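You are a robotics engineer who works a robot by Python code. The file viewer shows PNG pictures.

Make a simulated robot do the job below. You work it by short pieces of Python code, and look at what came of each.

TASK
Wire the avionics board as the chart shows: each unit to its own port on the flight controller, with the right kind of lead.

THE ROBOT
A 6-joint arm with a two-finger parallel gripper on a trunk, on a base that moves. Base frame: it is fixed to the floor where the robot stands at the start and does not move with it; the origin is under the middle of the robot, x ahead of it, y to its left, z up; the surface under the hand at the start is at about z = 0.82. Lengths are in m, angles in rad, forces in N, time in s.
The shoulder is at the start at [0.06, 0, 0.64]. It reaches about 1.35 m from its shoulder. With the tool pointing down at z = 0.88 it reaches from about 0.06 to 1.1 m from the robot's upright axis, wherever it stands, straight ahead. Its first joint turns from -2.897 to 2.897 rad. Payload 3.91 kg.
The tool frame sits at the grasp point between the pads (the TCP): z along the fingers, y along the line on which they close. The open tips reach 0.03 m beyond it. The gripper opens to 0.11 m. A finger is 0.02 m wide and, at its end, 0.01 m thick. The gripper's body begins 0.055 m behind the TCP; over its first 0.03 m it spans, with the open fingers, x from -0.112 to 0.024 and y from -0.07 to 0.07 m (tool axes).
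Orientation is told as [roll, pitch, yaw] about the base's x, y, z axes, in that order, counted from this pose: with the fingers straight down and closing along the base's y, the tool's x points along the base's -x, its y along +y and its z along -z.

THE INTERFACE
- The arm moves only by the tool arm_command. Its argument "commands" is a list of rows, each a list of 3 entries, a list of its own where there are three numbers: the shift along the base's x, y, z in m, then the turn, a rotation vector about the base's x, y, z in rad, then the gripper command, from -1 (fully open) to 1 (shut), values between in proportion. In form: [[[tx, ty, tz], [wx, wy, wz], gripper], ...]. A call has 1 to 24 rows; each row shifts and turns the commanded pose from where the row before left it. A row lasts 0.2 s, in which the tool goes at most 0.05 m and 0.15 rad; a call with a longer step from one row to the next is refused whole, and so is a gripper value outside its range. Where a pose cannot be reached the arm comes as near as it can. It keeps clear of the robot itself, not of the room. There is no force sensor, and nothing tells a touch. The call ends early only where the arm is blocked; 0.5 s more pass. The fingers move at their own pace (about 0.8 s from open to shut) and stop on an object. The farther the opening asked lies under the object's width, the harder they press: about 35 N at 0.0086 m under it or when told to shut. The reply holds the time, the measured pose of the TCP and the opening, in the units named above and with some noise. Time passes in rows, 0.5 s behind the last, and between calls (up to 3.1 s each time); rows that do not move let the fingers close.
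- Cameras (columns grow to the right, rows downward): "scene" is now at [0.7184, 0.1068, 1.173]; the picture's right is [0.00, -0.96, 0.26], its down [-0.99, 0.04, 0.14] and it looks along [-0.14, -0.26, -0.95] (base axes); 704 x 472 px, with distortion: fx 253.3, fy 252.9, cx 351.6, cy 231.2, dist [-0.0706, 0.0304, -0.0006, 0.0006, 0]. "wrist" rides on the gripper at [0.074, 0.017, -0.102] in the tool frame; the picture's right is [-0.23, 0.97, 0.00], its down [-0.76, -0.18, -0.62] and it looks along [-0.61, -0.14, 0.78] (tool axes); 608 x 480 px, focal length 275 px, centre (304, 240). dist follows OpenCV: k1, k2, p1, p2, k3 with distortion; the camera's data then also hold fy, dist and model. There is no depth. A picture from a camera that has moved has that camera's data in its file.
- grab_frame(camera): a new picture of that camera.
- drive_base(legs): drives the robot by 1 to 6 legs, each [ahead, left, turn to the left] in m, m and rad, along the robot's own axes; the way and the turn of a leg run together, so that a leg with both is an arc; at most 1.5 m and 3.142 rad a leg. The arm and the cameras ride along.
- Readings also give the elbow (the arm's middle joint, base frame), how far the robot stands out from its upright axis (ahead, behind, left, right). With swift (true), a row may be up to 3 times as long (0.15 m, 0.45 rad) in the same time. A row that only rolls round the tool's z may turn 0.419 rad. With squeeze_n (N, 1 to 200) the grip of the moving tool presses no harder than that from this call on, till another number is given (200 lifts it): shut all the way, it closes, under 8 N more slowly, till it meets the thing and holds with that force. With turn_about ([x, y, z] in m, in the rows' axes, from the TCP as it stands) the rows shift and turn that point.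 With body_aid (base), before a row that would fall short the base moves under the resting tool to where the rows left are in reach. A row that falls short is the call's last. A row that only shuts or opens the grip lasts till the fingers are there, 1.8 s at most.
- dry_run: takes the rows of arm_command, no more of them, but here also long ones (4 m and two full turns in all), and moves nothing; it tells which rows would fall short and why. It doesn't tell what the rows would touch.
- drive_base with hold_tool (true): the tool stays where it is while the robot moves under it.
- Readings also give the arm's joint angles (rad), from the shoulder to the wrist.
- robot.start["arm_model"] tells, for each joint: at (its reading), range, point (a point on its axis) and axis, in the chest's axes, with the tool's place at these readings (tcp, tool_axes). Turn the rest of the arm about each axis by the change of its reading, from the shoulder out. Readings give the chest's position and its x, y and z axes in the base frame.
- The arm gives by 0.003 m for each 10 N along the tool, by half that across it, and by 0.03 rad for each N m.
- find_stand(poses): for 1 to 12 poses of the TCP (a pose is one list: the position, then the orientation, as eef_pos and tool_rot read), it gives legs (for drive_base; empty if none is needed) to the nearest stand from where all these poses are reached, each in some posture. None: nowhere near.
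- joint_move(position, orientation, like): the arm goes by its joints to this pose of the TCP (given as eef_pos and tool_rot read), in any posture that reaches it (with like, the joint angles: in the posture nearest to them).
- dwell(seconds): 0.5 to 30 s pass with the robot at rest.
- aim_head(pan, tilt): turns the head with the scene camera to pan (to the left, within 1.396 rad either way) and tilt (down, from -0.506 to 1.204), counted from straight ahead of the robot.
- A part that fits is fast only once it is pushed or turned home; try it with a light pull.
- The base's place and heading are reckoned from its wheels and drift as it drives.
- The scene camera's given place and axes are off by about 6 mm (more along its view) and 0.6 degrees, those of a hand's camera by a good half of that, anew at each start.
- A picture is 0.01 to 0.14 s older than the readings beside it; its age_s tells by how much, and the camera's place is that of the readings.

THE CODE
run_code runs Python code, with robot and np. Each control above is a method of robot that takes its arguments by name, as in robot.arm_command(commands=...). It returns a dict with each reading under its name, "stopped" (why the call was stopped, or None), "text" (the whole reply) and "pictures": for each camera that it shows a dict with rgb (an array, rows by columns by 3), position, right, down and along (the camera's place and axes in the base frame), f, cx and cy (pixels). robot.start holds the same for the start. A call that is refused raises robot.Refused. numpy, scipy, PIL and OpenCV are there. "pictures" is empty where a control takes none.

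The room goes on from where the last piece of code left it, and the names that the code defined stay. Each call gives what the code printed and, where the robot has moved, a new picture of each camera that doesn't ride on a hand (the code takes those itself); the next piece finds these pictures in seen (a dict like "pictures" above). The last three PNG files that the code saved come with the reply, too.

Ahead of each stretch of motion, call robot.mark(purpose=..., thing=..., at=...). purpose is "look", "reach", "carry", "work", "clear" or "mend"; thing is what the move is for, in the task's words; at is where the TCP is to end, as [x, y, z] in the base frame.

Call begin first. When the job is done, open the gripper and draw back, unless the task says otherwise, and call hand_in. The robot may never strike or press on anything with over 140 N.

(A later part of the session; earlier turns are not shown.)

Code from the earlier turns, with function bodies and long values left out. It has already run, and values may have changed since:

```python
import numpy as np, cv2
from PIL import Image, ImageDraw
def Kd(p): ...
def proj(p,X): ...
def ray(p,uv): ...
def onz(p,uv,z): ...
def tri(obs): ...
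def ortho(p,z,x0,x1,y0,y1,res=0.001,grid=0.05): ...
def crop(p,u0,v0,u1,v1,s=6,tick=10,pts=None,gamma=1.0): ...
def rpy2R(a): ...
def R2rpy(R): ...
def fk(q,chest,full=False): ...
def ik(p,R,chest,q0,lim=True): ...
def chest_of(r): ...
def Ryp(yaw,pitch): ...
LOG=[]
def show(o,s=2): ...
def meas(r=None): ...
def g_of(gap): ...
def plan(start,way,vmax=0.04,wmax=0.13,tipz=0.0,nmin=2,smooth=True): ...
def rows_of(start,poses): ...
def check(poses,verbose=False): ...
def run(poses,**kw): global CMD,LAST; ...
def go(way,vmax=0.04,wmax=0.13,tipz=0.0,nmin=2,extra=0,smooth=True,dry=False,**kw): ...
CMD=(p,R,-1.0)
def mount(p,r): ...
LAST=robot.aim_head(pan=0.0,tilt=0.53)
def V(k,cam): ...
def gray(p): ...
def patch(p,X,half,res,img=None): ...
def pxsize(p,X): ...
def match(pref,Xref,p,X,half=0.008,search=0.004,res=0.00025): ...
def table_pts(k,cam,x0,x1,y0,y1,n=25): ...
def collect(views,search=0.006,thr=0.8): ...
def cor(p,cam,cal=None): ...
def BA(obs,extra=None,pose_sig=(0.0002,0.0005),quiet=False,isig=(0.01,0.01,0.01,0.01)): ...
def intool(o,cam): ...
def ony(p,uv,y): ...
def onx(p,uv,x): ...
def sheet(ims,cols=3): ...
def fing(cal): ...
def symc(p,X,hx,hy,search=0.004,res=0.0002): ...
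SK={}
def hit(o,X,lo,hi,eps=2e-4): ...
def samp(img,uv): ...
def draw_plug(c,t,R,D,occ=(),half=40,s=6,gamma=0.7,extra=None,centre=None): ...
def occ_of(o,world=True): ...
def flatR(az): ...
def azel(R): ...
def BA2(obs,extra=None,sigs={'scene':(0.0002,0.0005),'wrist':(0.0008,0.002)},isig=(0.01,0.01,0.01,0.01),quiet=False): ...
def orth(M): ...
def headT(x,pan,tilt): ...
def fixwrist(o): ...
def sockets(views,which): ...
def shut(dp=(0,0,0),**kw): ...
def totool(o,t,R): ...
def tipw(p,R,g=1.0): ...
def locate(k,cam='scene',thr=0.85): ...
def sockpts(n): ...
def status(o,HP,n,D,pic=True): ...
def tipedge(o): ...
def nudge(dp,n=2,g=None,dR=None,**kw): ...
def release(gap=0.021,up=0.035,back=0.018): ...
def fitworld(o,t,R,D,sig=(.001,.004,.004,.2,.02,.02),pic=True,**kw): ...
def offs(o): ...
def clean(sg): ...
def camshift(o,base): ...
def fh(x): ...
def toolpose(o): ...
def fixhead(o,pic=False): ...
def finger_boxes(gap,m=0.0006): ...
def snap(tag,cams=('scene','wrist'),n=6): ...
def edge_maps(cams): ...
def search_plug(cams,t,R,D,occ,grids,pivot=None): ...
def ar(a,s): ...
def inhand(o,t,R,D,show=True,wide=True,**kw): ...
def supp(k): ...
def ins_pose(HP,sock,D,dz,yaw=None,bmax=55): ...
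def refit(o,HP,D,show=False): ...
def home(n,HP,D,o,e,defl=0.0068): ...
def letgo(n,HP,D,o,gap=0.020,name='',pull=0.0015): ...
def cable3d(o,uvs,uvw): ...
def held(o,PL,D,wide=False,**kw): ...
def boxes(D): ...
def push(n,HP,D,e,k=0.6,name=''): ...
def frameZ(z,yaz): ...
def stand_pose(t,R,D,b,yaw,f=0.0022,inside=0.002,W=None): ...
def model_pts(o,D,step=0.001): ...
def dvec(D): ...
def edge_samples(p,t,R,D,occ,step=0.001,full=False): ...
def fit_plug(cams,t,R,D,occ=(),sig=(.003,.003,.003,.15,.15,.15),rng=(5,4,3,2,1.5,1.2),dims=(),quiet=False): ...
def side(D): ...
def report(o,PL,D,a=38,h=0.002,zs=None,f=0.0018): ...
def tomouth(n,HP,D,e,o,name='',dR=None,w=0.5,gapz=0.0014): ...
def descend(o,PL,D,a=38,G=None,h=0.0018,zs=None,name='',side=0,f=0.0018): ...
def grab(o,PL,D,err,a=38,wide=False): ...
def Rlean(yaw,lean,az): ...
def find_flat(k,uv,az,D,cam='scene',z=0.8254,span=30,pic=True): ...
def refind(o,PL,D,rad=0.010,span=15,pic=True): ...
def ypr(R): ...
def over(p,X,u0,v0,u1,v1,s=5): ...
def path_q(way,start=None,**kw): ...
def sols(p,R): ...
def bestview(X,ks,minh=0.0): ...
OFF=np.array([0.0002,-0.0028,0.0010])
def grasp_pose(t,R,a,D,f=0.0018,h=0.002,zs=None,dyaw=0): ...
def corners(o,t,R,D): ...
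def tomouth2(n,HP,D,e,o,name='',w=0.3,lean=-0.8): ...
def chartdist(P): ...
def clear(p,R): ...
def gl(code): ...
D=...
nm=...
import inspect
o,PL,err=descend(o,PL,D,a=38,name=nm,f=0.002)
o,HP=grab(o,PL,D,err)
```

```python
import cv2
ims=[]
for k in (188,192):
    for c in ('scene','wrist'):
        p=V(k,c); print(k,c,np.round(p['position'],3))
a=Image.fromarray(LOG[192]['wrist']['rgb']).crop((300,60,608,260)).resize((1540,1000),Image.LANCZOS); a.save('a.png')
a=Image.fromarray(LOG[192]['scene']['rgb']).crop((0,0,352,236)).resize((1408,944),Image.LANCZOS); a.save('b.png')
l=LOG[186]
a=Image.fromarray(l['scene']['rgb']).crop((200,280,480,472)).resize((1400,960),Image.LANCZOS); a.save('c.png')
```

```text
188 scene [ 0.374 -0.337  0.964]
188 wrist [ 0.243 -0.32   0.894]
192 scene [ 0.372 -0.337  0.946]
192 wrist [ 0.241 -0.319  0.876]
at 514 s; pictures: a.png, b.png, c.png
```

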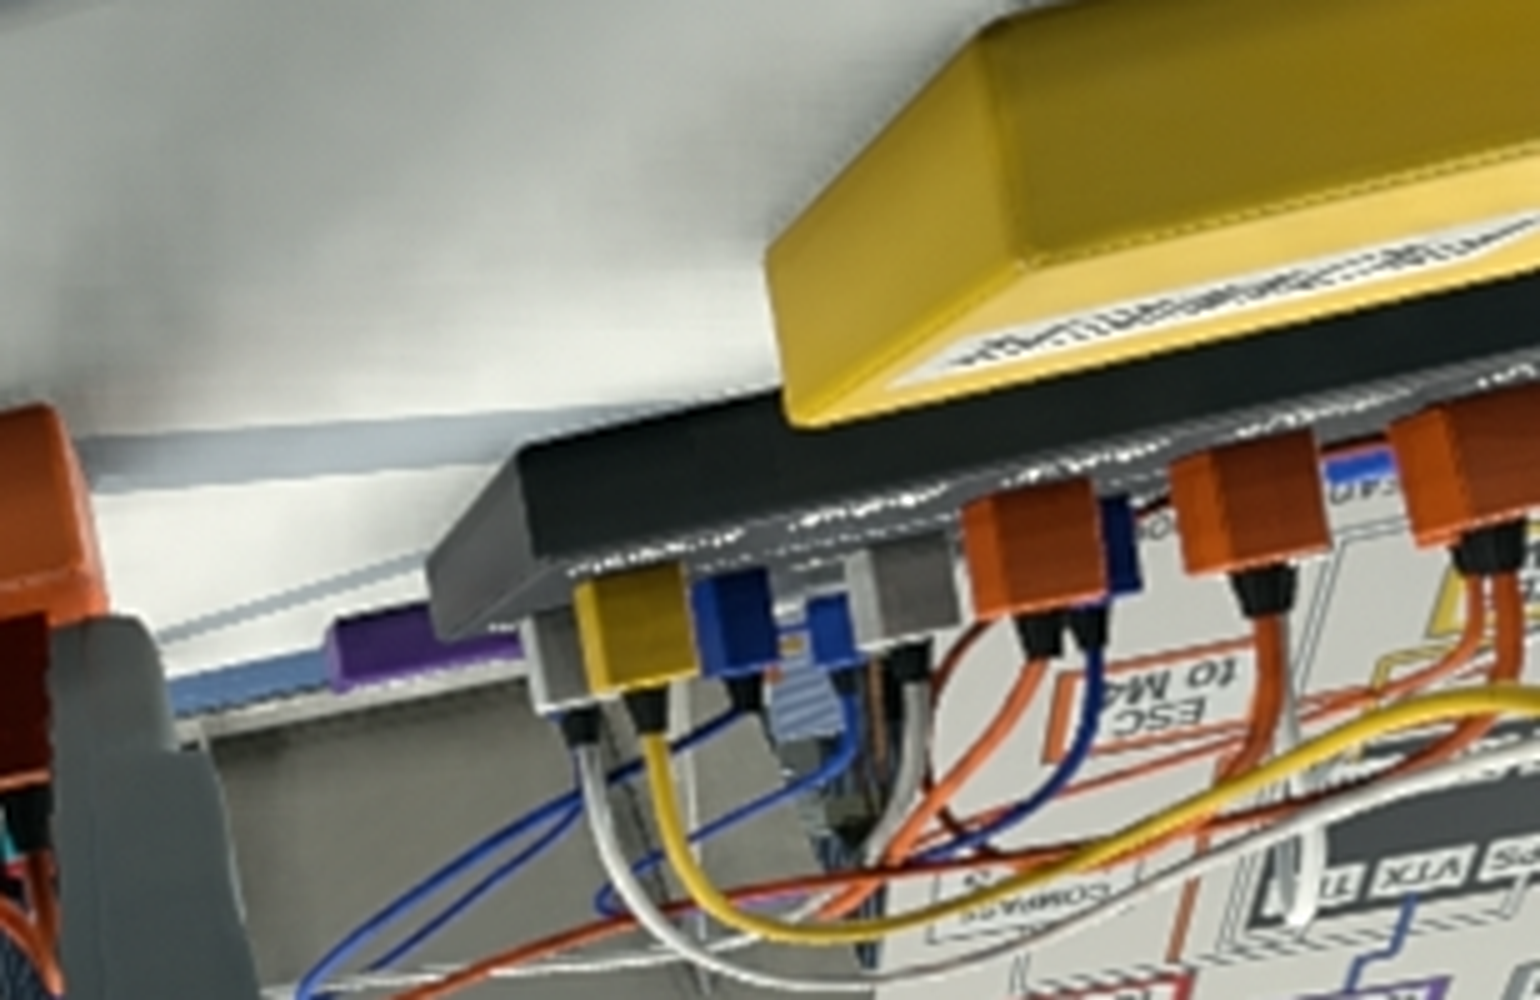

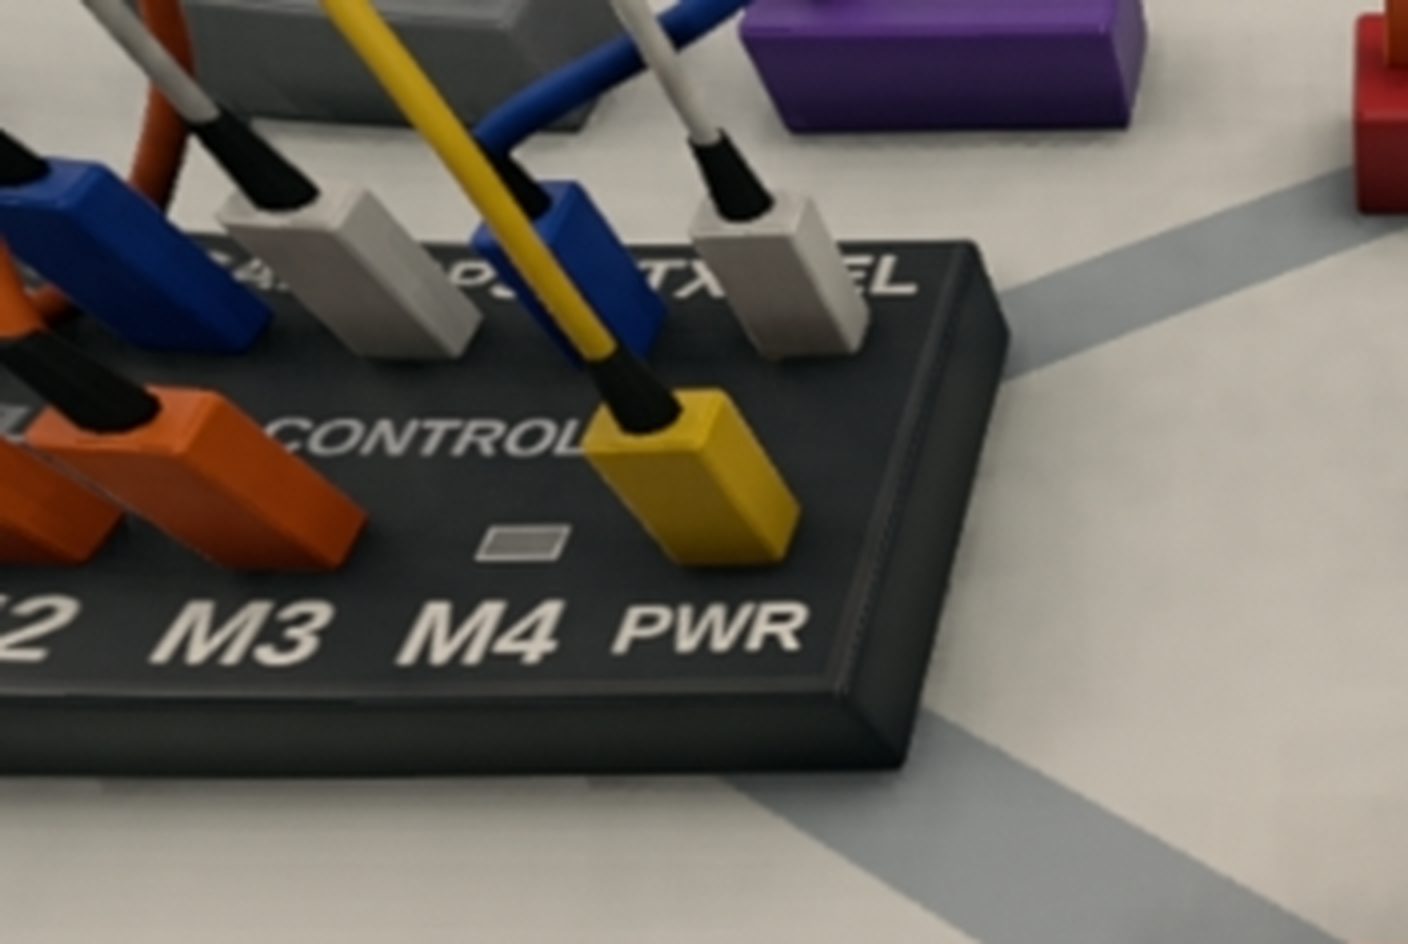

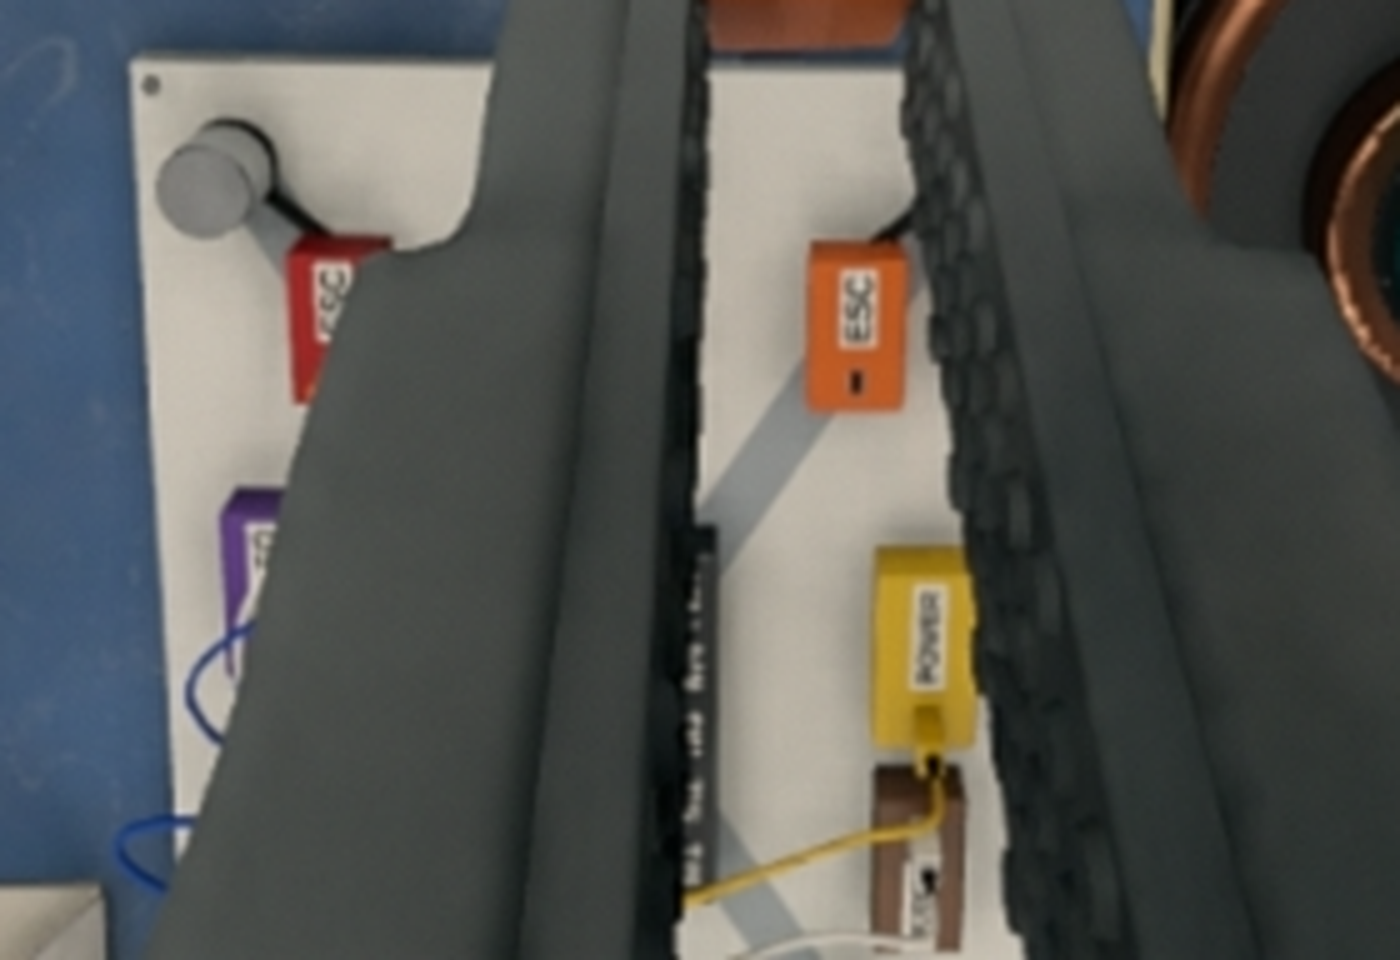

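```python
n='M4'
ph,Rh=ins_pose(HP,SK[n],D,0.013,bmax=54); ph=ph-OFF
print(ph,ypr(Rh),ph+Rh[:,2]*0.03)
g=CMD[2]
way=[tipw((0.472,-0.638,0.868),Ryp(97,35),g),
     tipw((0.450,-0.570,0.975),Ryp(85,16),g),
     tipw((0.400,-0.465,1.060),Ryp(60,-8),g),
     tipw((0.372,-0.370,1.080),Ryp(32,-27),g),
     tipw((0.390,-0.295,1.035),Ryp(10,-42),g),
     tipw((0.415,-0.255,0.970),Ryp(1,-50),g),
     (ph+[-0.026,-0.006,0.030],Rh,g),
     (ph+[-0.008,0,0.007],Rh,g),
     (ph,Rh,g)]
robot.mark(purpose='carry',thing=nm,at=[float(v) for v in ph])
c0=LAST['clock']
go(way,tipz=0.03,vmax=0.035,wmax=0.12,extra=1)
if LAST['clock']>c0:
    o=snap('hover'+n); HP=refit(o,HP,D); e=status(o,HP,n,D); show(o,2)
```

```text
[ 0.44628822 -0.22171813  0.8983608 ] (np.float64(-0.9), np.float64(-53.3)) [ 0.47034884 -0.22211118  0.88044623]
rows 27 margin [2.3  1.01 0.22 2.12 0.42 1.06] maxstep [0.08 0.05 0.07 0.12 0.16 0.15] end [ 0.04 -0.32  0.    2.34  0.07  0.19 -0.08]
t 520.8 err mm [-0.5 -2.4 -1.5] deg [ 0.31 -0.01 -0.08] gap 0.0124 q [0.052, -0.323, 0.0, 2.344, 0.136, 0.19, -0.147]
#199 hoverM4 tool-cmd [ 0.68 -3.01 -1.07] [ 0.31 -0.05 -0.07]
fit n [44, 46] rms 0.32 move [ 0.2  0.2 -0.2] [ 0.2  0.7 -0.2] sd [0.07 0.08 0.09] [0.2 0.3 0.4] 
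in hand [ 6.98  0.22 36.86] angle 54.1 tip [13.38  0.13 41.49]
tip - socket mm [ 0.26  0.15 11.11] axis lean deg [-0.7 -0.3] yaw -0.4
at 521 s; pictures: scene, a.png, s.png, w.png
```

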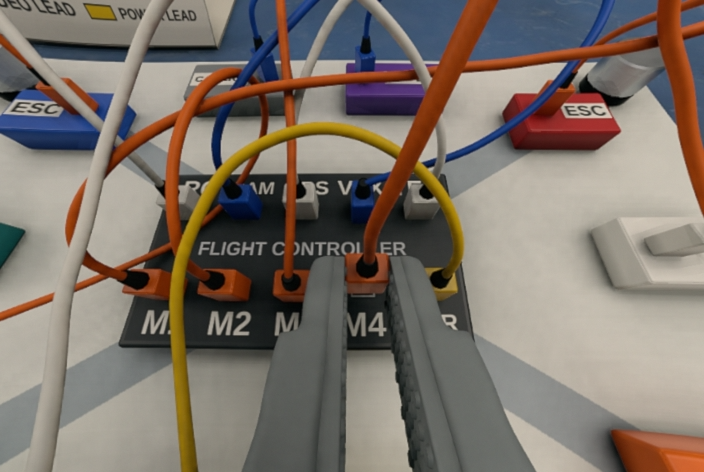

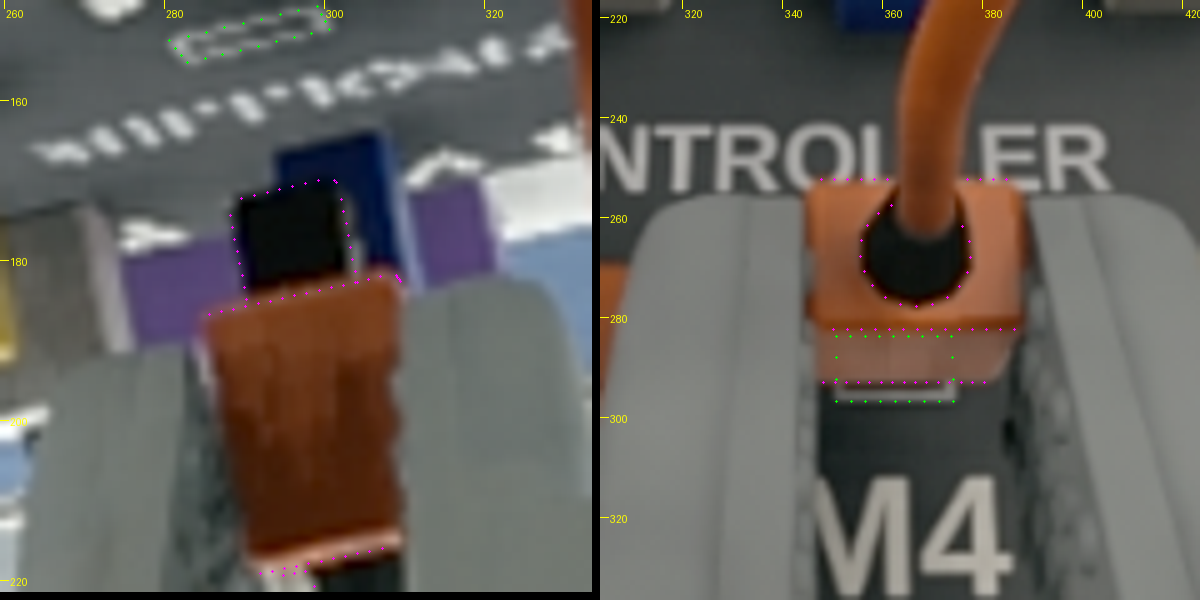

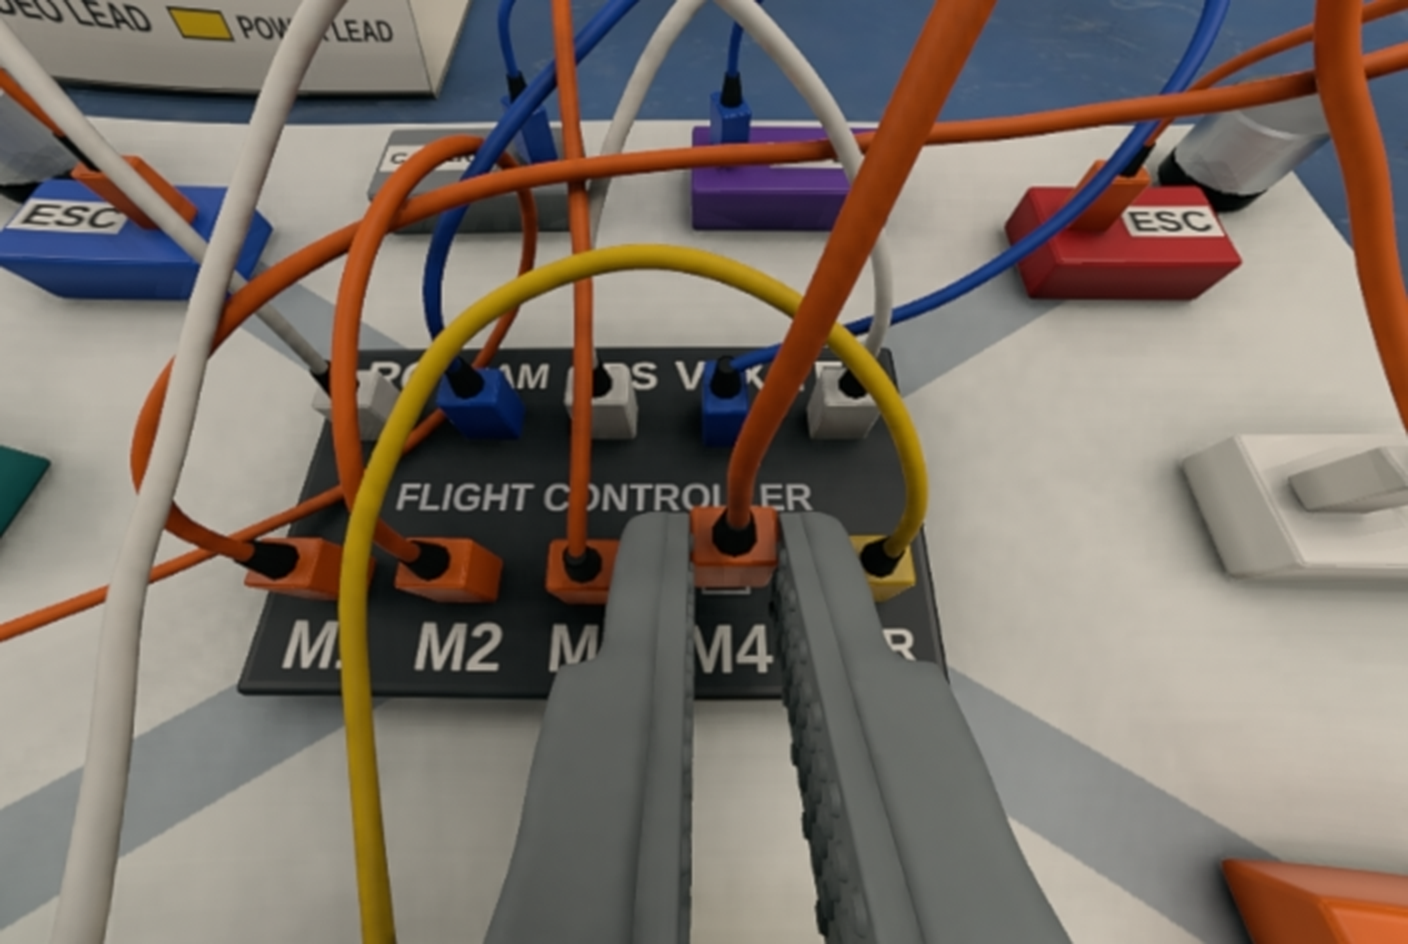

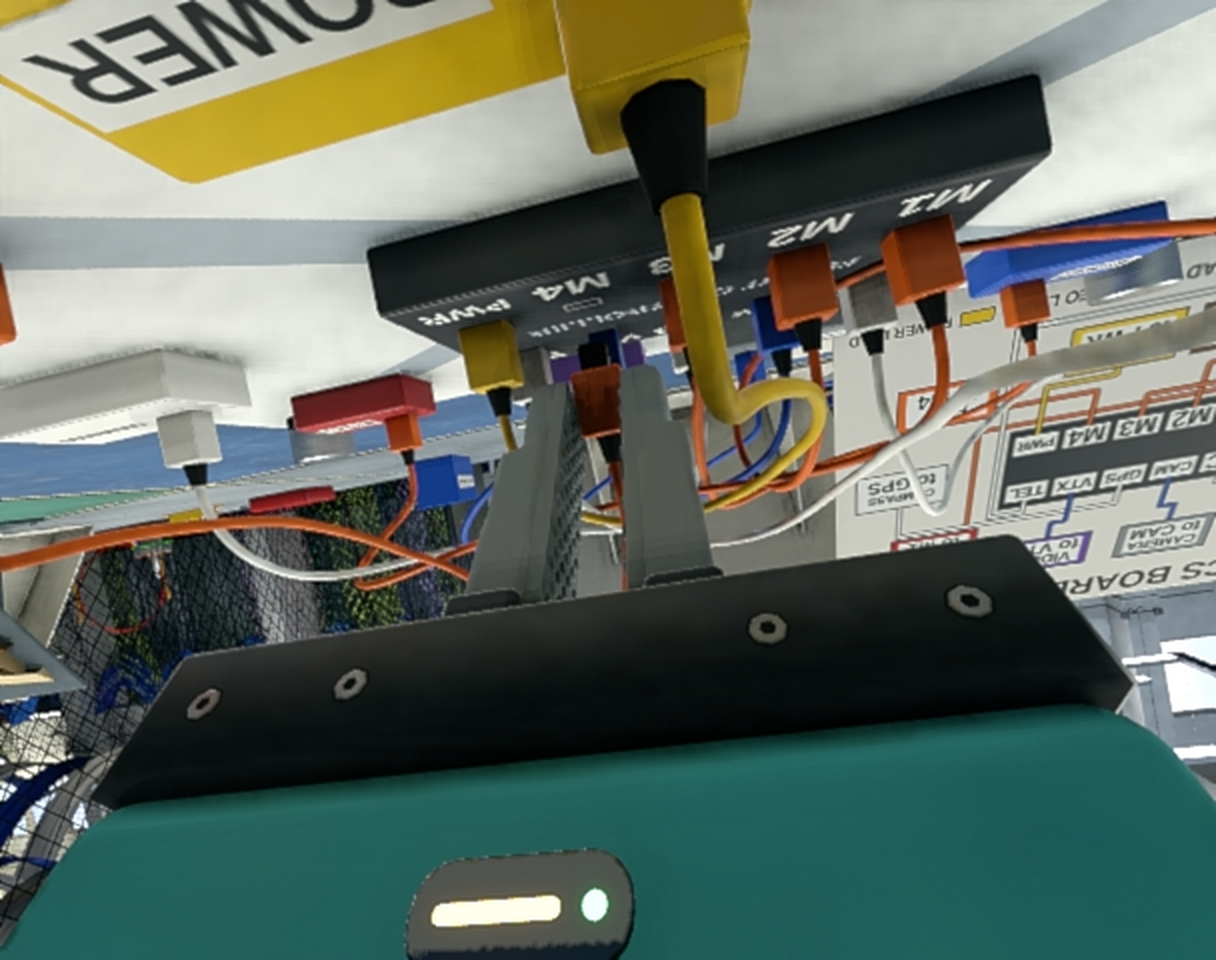

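```python
o,e=tomouth(n,HP,D,e,o,name=nm,w=0.3); show(o,2)
```

```text
t 521.7 err mm [ 0.  -1.6 -0.2] deg [ 0.17 -0.01 -0.04] gap 0.0124 q [0.052, -0.316, 0.0, 2.356, 0.152, 0.171, -0.164]
#200 mouthM4 tool-cmd [ 0.79 -2.91  0.06] [ 0.21 -0.05 -0.01]
tip - socket mm [ 0.25 -0.    1.91] axis lean deg [-0.7 -0.4] yaw -0.3
at 522 s; pictures: scene, a.png, s.png, w.png
```

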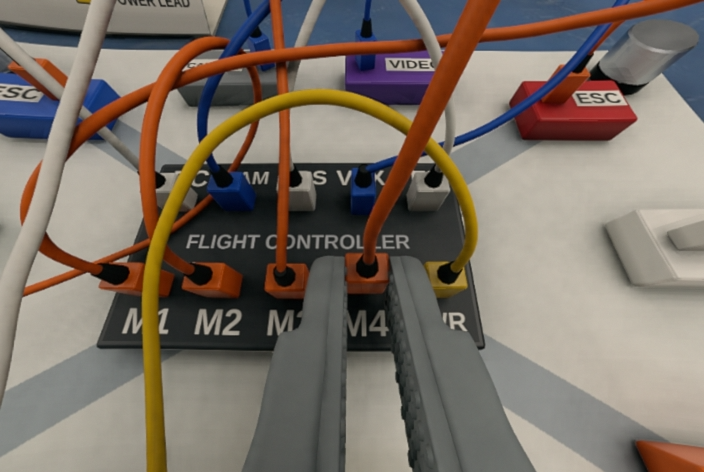

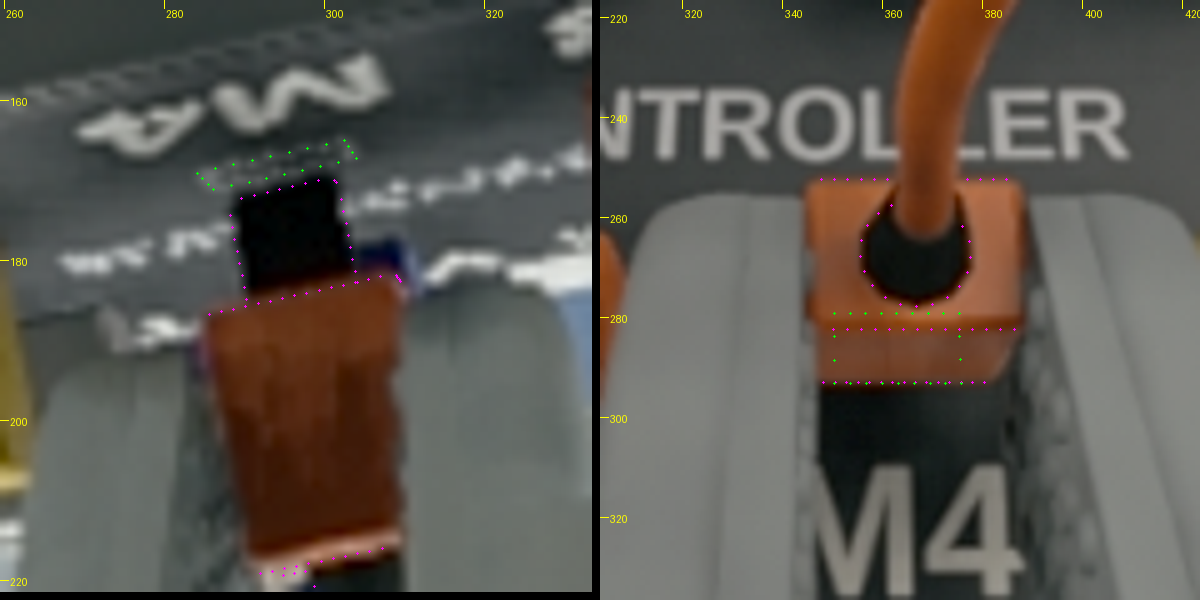

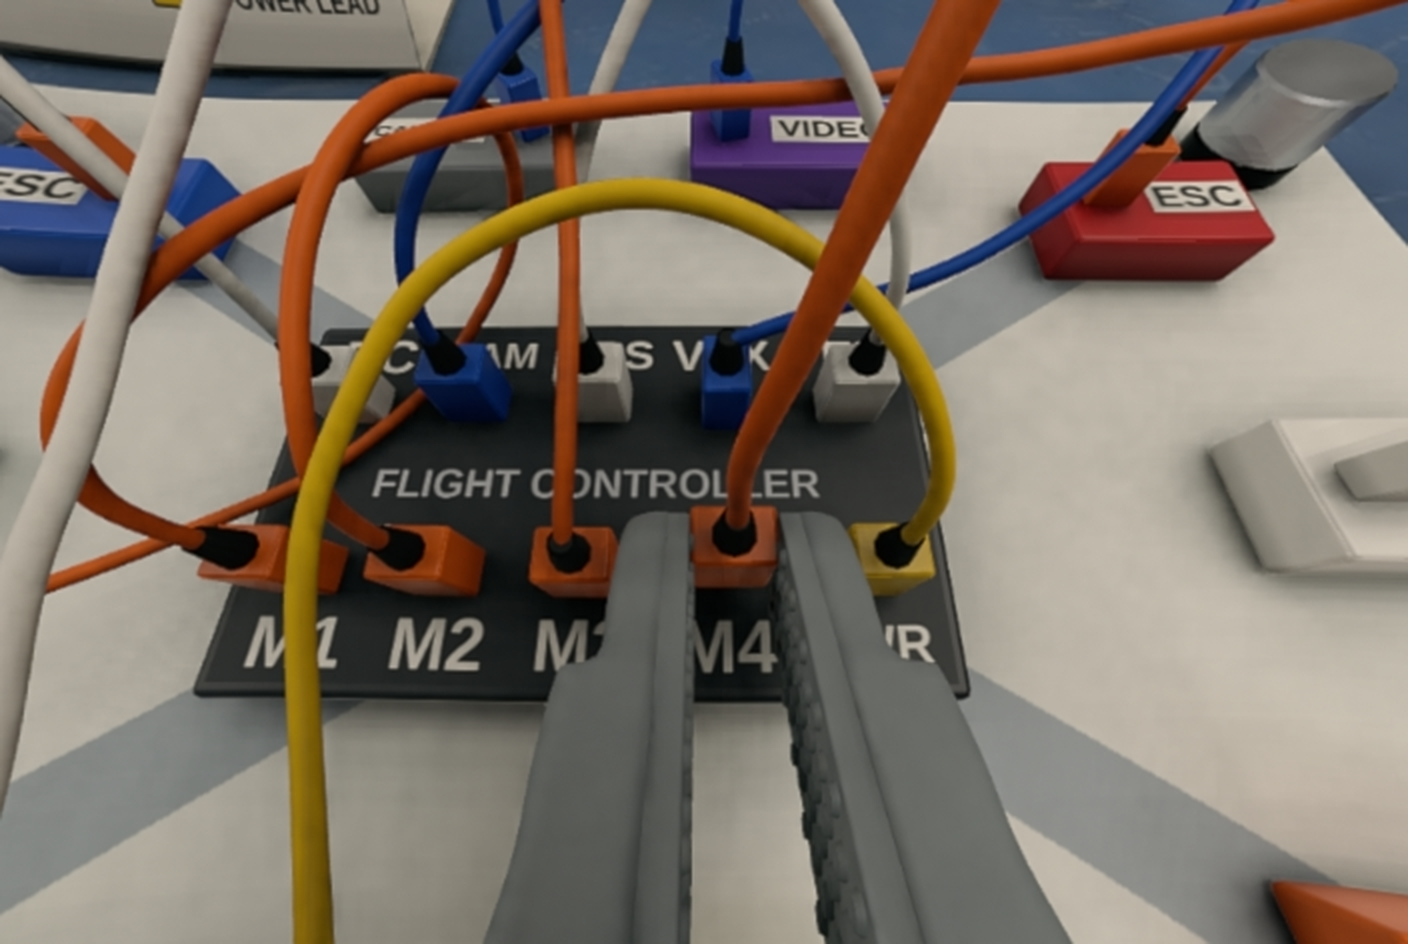

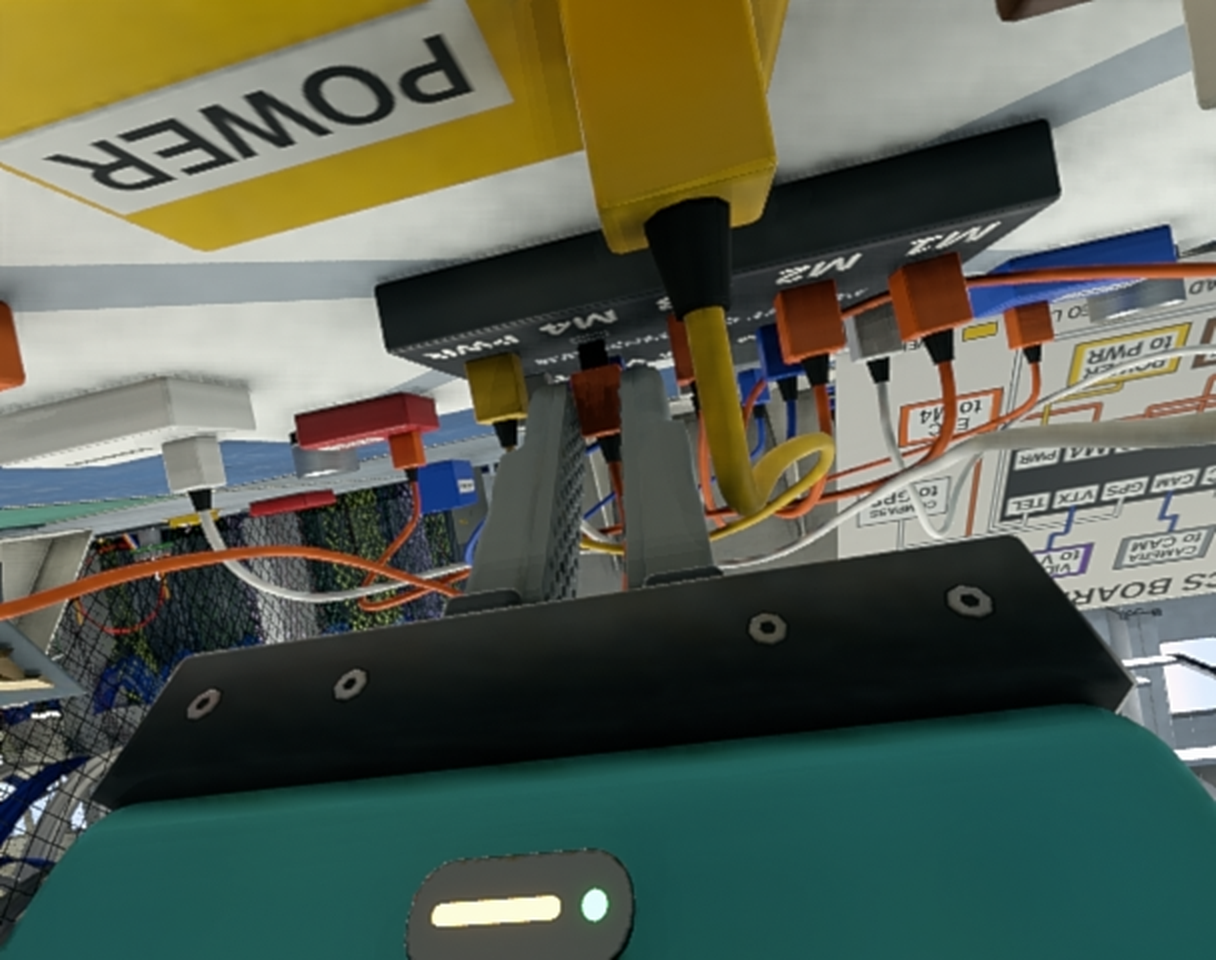

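```python
o,e,ok=push(n,HP,D,e,k=0.8,name=nm); print(ok); show(o,2)
```

```text
t 522.7 err mm [-0.9 -1.4  3.1] deg [ 0.3  -0.42 -0.08] gap 0.0124 q [0.052, -0.312, 0.0, 2.367, 0.169, 0.152, -0.18]
#201 enterM4 tool-cmd [ 0.47 -2.92  2.92] [ 0.29 -0.46 -0.1 ]
tip - socket mm [-0.01  0.   -2.76] axis lean deg [-0.3 -0.3] yaw -0.4
t 523.6 err mm [-1.1 -1.6  7.4] deg [ 0.18 -1.16 -0.05] gap 0.0124 q [0.052, -0.309, 0.0, 2.379, 0.194, 0.124, -0.206]
#202 homeM4 tool-cmd [ 0.04 -2.7   7.68] [ 0.21 -1.12 -0.12]
tip - socket mm [-0.04  0.16 -8.03] axis lean deg [ 0.4 -0.4] yaw -0.4
True
at 524 s; pictures: scene, a.png, s.png, w.png
```

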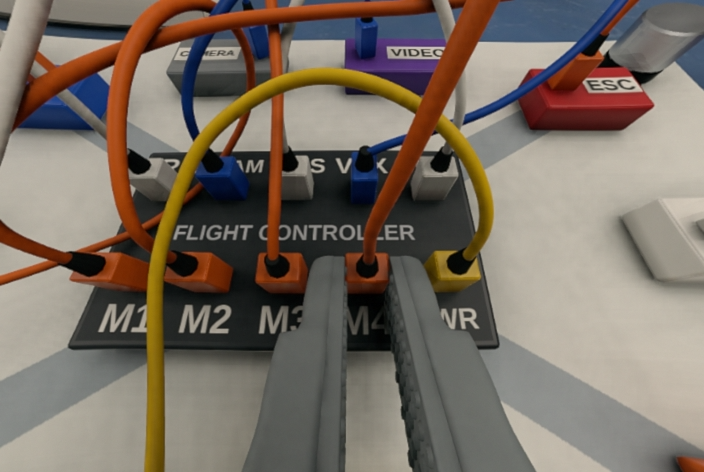

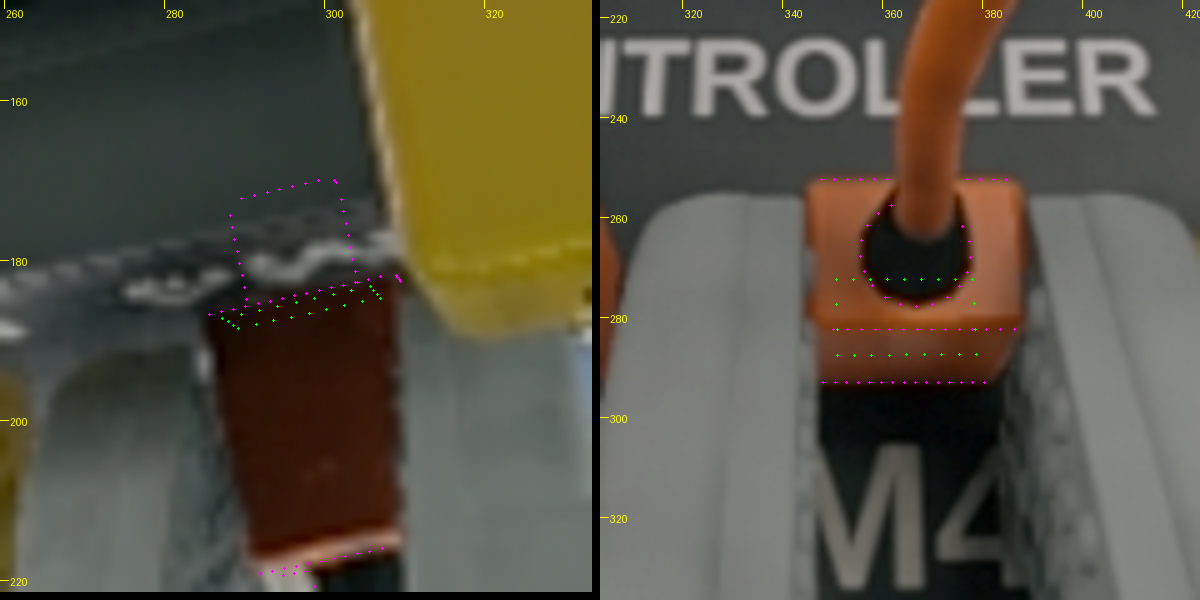

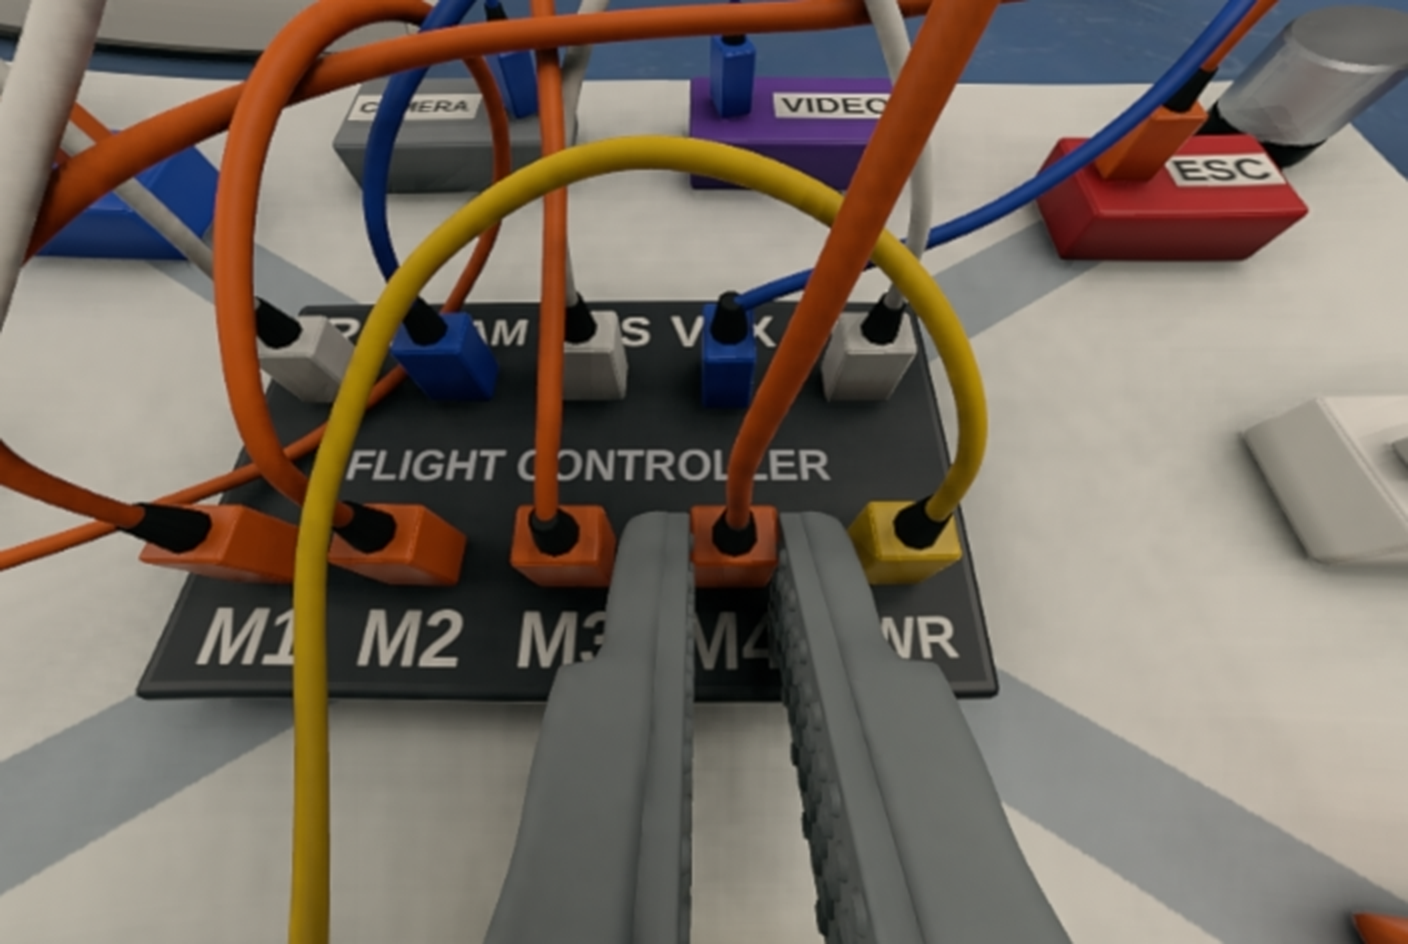

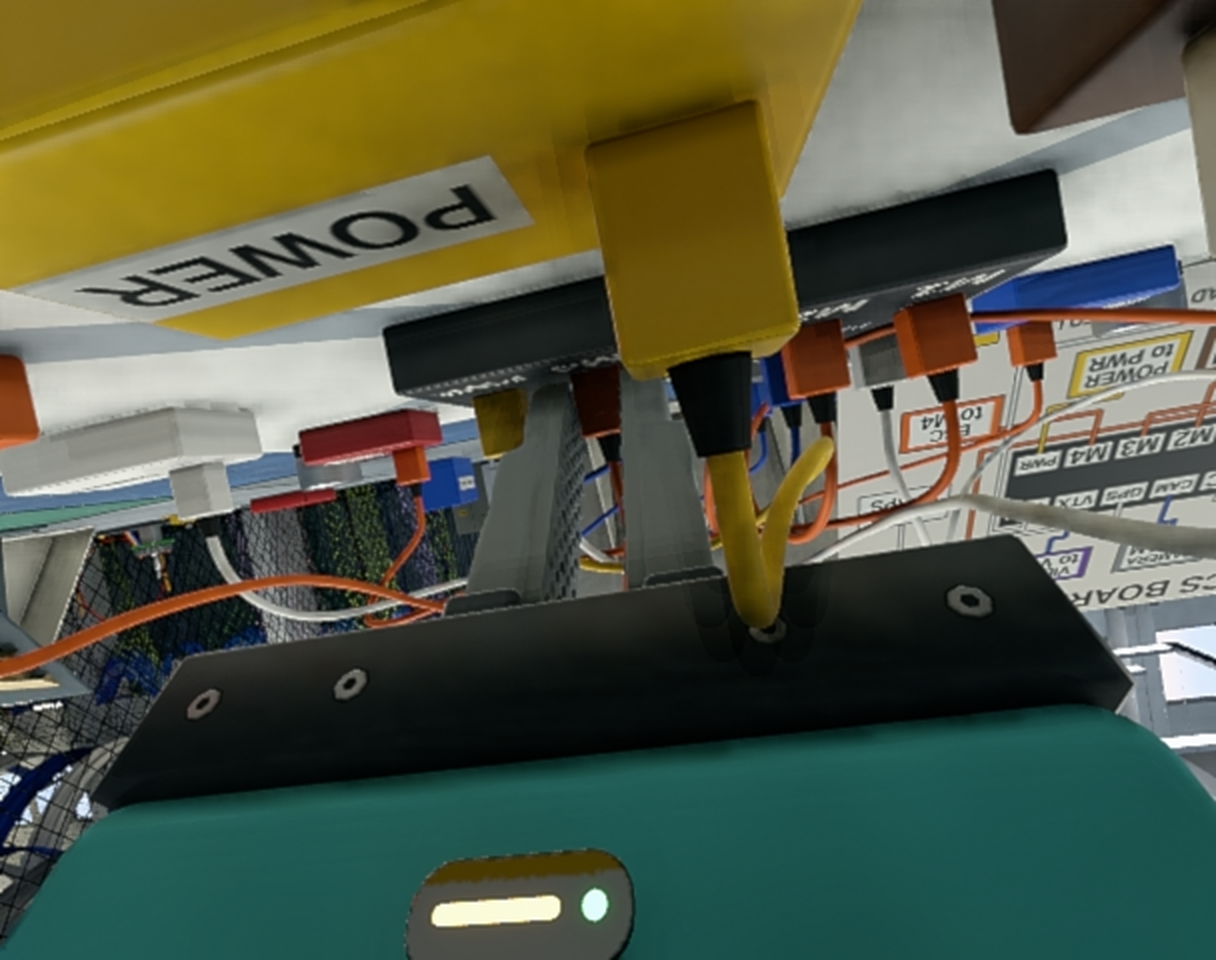

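```python
tt,Rt=toolpose(o)
def camat(c,p,R):
    q=dict(cor(o[c],c)); dR=R@Rt.T
    q['position']=p+dR@(np.array(q['position'])-tt)
    for k in ('right','down','along'): q[k]=dR@np.array(q[k])
    return q
for tip,pit in (((0.34,-0.21,0.99),-48),((0.35,-0.205,1.03),-42)):
    p,R,_=tipw(tip,Ryp(0,pit))
    print(tip,pit,sols(p,R))
    for c in ('scene','wrist'):
        q=camat(c,p,R); print(' ',c,np.round(q['position'],3),{k:tuple(np.round(proj(q,np.array([v+[0,0,0.008]]))[0]).astype(int).tolist()) for k,v in SK.items()})
```

```text
(0.34, -0.21, 0.99) -48 [[0.02, -0.59, 0.0, 2.27, 0.02, 0.63, -0.03]]
  scene [ 0.328 -0.204  1.077] {'RC': (287, 129), 'CAM': (315, 129), 'GPS': (342, 129), 'VTX': (370, 130), 'TEL': (397, 131), 'M1': (283, 161), 'M2': (312, 161), 'M3': (341, 162), 'M4': (370, 162), 'PWR': (399, 163), 'uBLUE': (218, 77), 'uCAMERA': (317, 59), 'uVIDEO': (372, 60), 'uRED': (470, 81), 'uCOMPASS': (511, 150), 'uORANGE': (499, 236), 'uPOWER': (344, 266), 'uMODEM': (288, 265), 'uGREEN': (179, 230), 'uRX': (173, 144)}
  wrist [ 0.191 -0.19   1.021] {'RC': (365, 108), 'CAM': (340, 114), 'GPS': (316, 120), 'VTX': (293, 125), 'TEL': (270, 130), 'M1': (368, 88), 'M2': (340, 95), 'M3': (313, 101), 'M4': (286, 108), 'PWR': (260, 114), 'uBLUE': (425, 121), 'uCAMERA': (343, 147), 'uVIDEO': (302, 156), 'uRED': (226, 165), 'uCOMPASS': (170, 145), 'uORANGE': (134, 94), 'uPOWER': (289, 19), 'uMODEM': (361, -1), 'uGREEN': (504, -4), 'uRX': (481, 72)}
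(0.35, -0.205, 1.03) -42 [[0.0, -0.54, 0.0, 2.14, -0.0, 0.81, 0.0]]
  scene [ 0.348 -0.199  1.117] {'RC': (297, 137), 'CAM': (322, 137), 'GPS': (347, 138), 'VTX': (372, 138), 'TEL': (398, 139), 'M1': (294, 169), 'M2': (320, 169), 'M3': (346, 170), 'M4': (372, 170), 'PWR': (399, 171), 'uBLUE': (228, 83), 'uCAMERA': (323, 63), 'uVIDEO': (375, 64), 'uRED': (468, 87), 'uCOMPASS': (501, 158), 'uORANGE': (484, 238), 'uPOWER': (350, 265), 'uMODEM': (302, 264), 'uGREEN': (205, 234), 'uRX': (192, 152)}
  wrist [ 0.205 -0.185  1.077] {'RC': (357, 95), 'CAM': (333, 101), 'GPS': (310, 106), 'VTX': (287, 112), 'TEL': (265, 117), 'M1': (358, 70), 'M2': (331, 77), 'M3': (305, 83), 'M4': (279, 90), 'PWR': (254, 96), 'uBLUE': (418, 115), 'uCAMERA': (339, 143), 'uVIDEO': (298, 151), 'uRED': (223, 158), 'uCOMPASS': (167, 129), 'uORANGE': (131, 64), 'uPOWER': (276, -18), 'uMODEM': (343, -38), 'uGREEN': (482, -34), 'uRX': (469, 56)}
at 524 s; pictures: none, as the robot has not moved
```

```python
out=letgo(n,HP,D,o,gap=0.019,name=nm)
if out is not None:
    p,R,g=CMD; z=R[:,2]
    fin=tipw((0.325,-0.207,1.0),Ryp(0,-47),-1.0)
    robot.mark(purpose='clear',thing='the wired avionics board',at=[float(v) for v in fin[0]])
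    go([(p-z*0.02+[0,0,0.003],R,g),(p-z*0.07+[0,0,0.008],R,g),(p-z*0.135+[0,0.004,0.018],Ryp(-0.5,-51),g_of(0.03)),fin],tipz=0.03,vmax=0.03,extra=3)
    o=snap('final',n=10); show(o,2)
```

```text
t 524.2 err mm [-0.6 -2.   0.5] deg [ 0.27 -0.07 -0.07] gap 0.0124 q [0.052, -0.309, 0.0, 2.37, 0.175, 0.15, -0.185]
#203 pullM4 tool-cmd [ 0.61 -2.88  0.11] [ 0.32 -0.07 -0.08]
tip - socket mm [-0.11  0.07 -7.89] axis lean deg [-0.7 -0.3] yaw -0.4
t 524.9 err mm [ 2.  -1.9 -0.3] deg [ 0.34 -0.02 -0.04] gap 0.0188 q [0.052, -0.307, 0.0, 2.368, 0.173, 0.152, -0.183]
rows 11 margin [2.81 0.85 0.2  2.69 1.32 2.82] maxstep [0.01 0.06 0.03 0.06 0.1  0.06] end [ 0.02 -0.62  0.    2.25  0.01  0.69 -0.02]
t 528.0 err mm [-0.8 -0.7  1. ] deg [ 0.35 -0.16 -0.08] gap 0.1097 q [0.021, -0.625, 0.0, 2.257, 0.019, 0.686, -0.019]
#204 final tool-cmd [ 0.03 -1.69  0.73] [ 0.34 -0.29 -0.15]
at 528 s; pictures: scene, s.png, w.png
```

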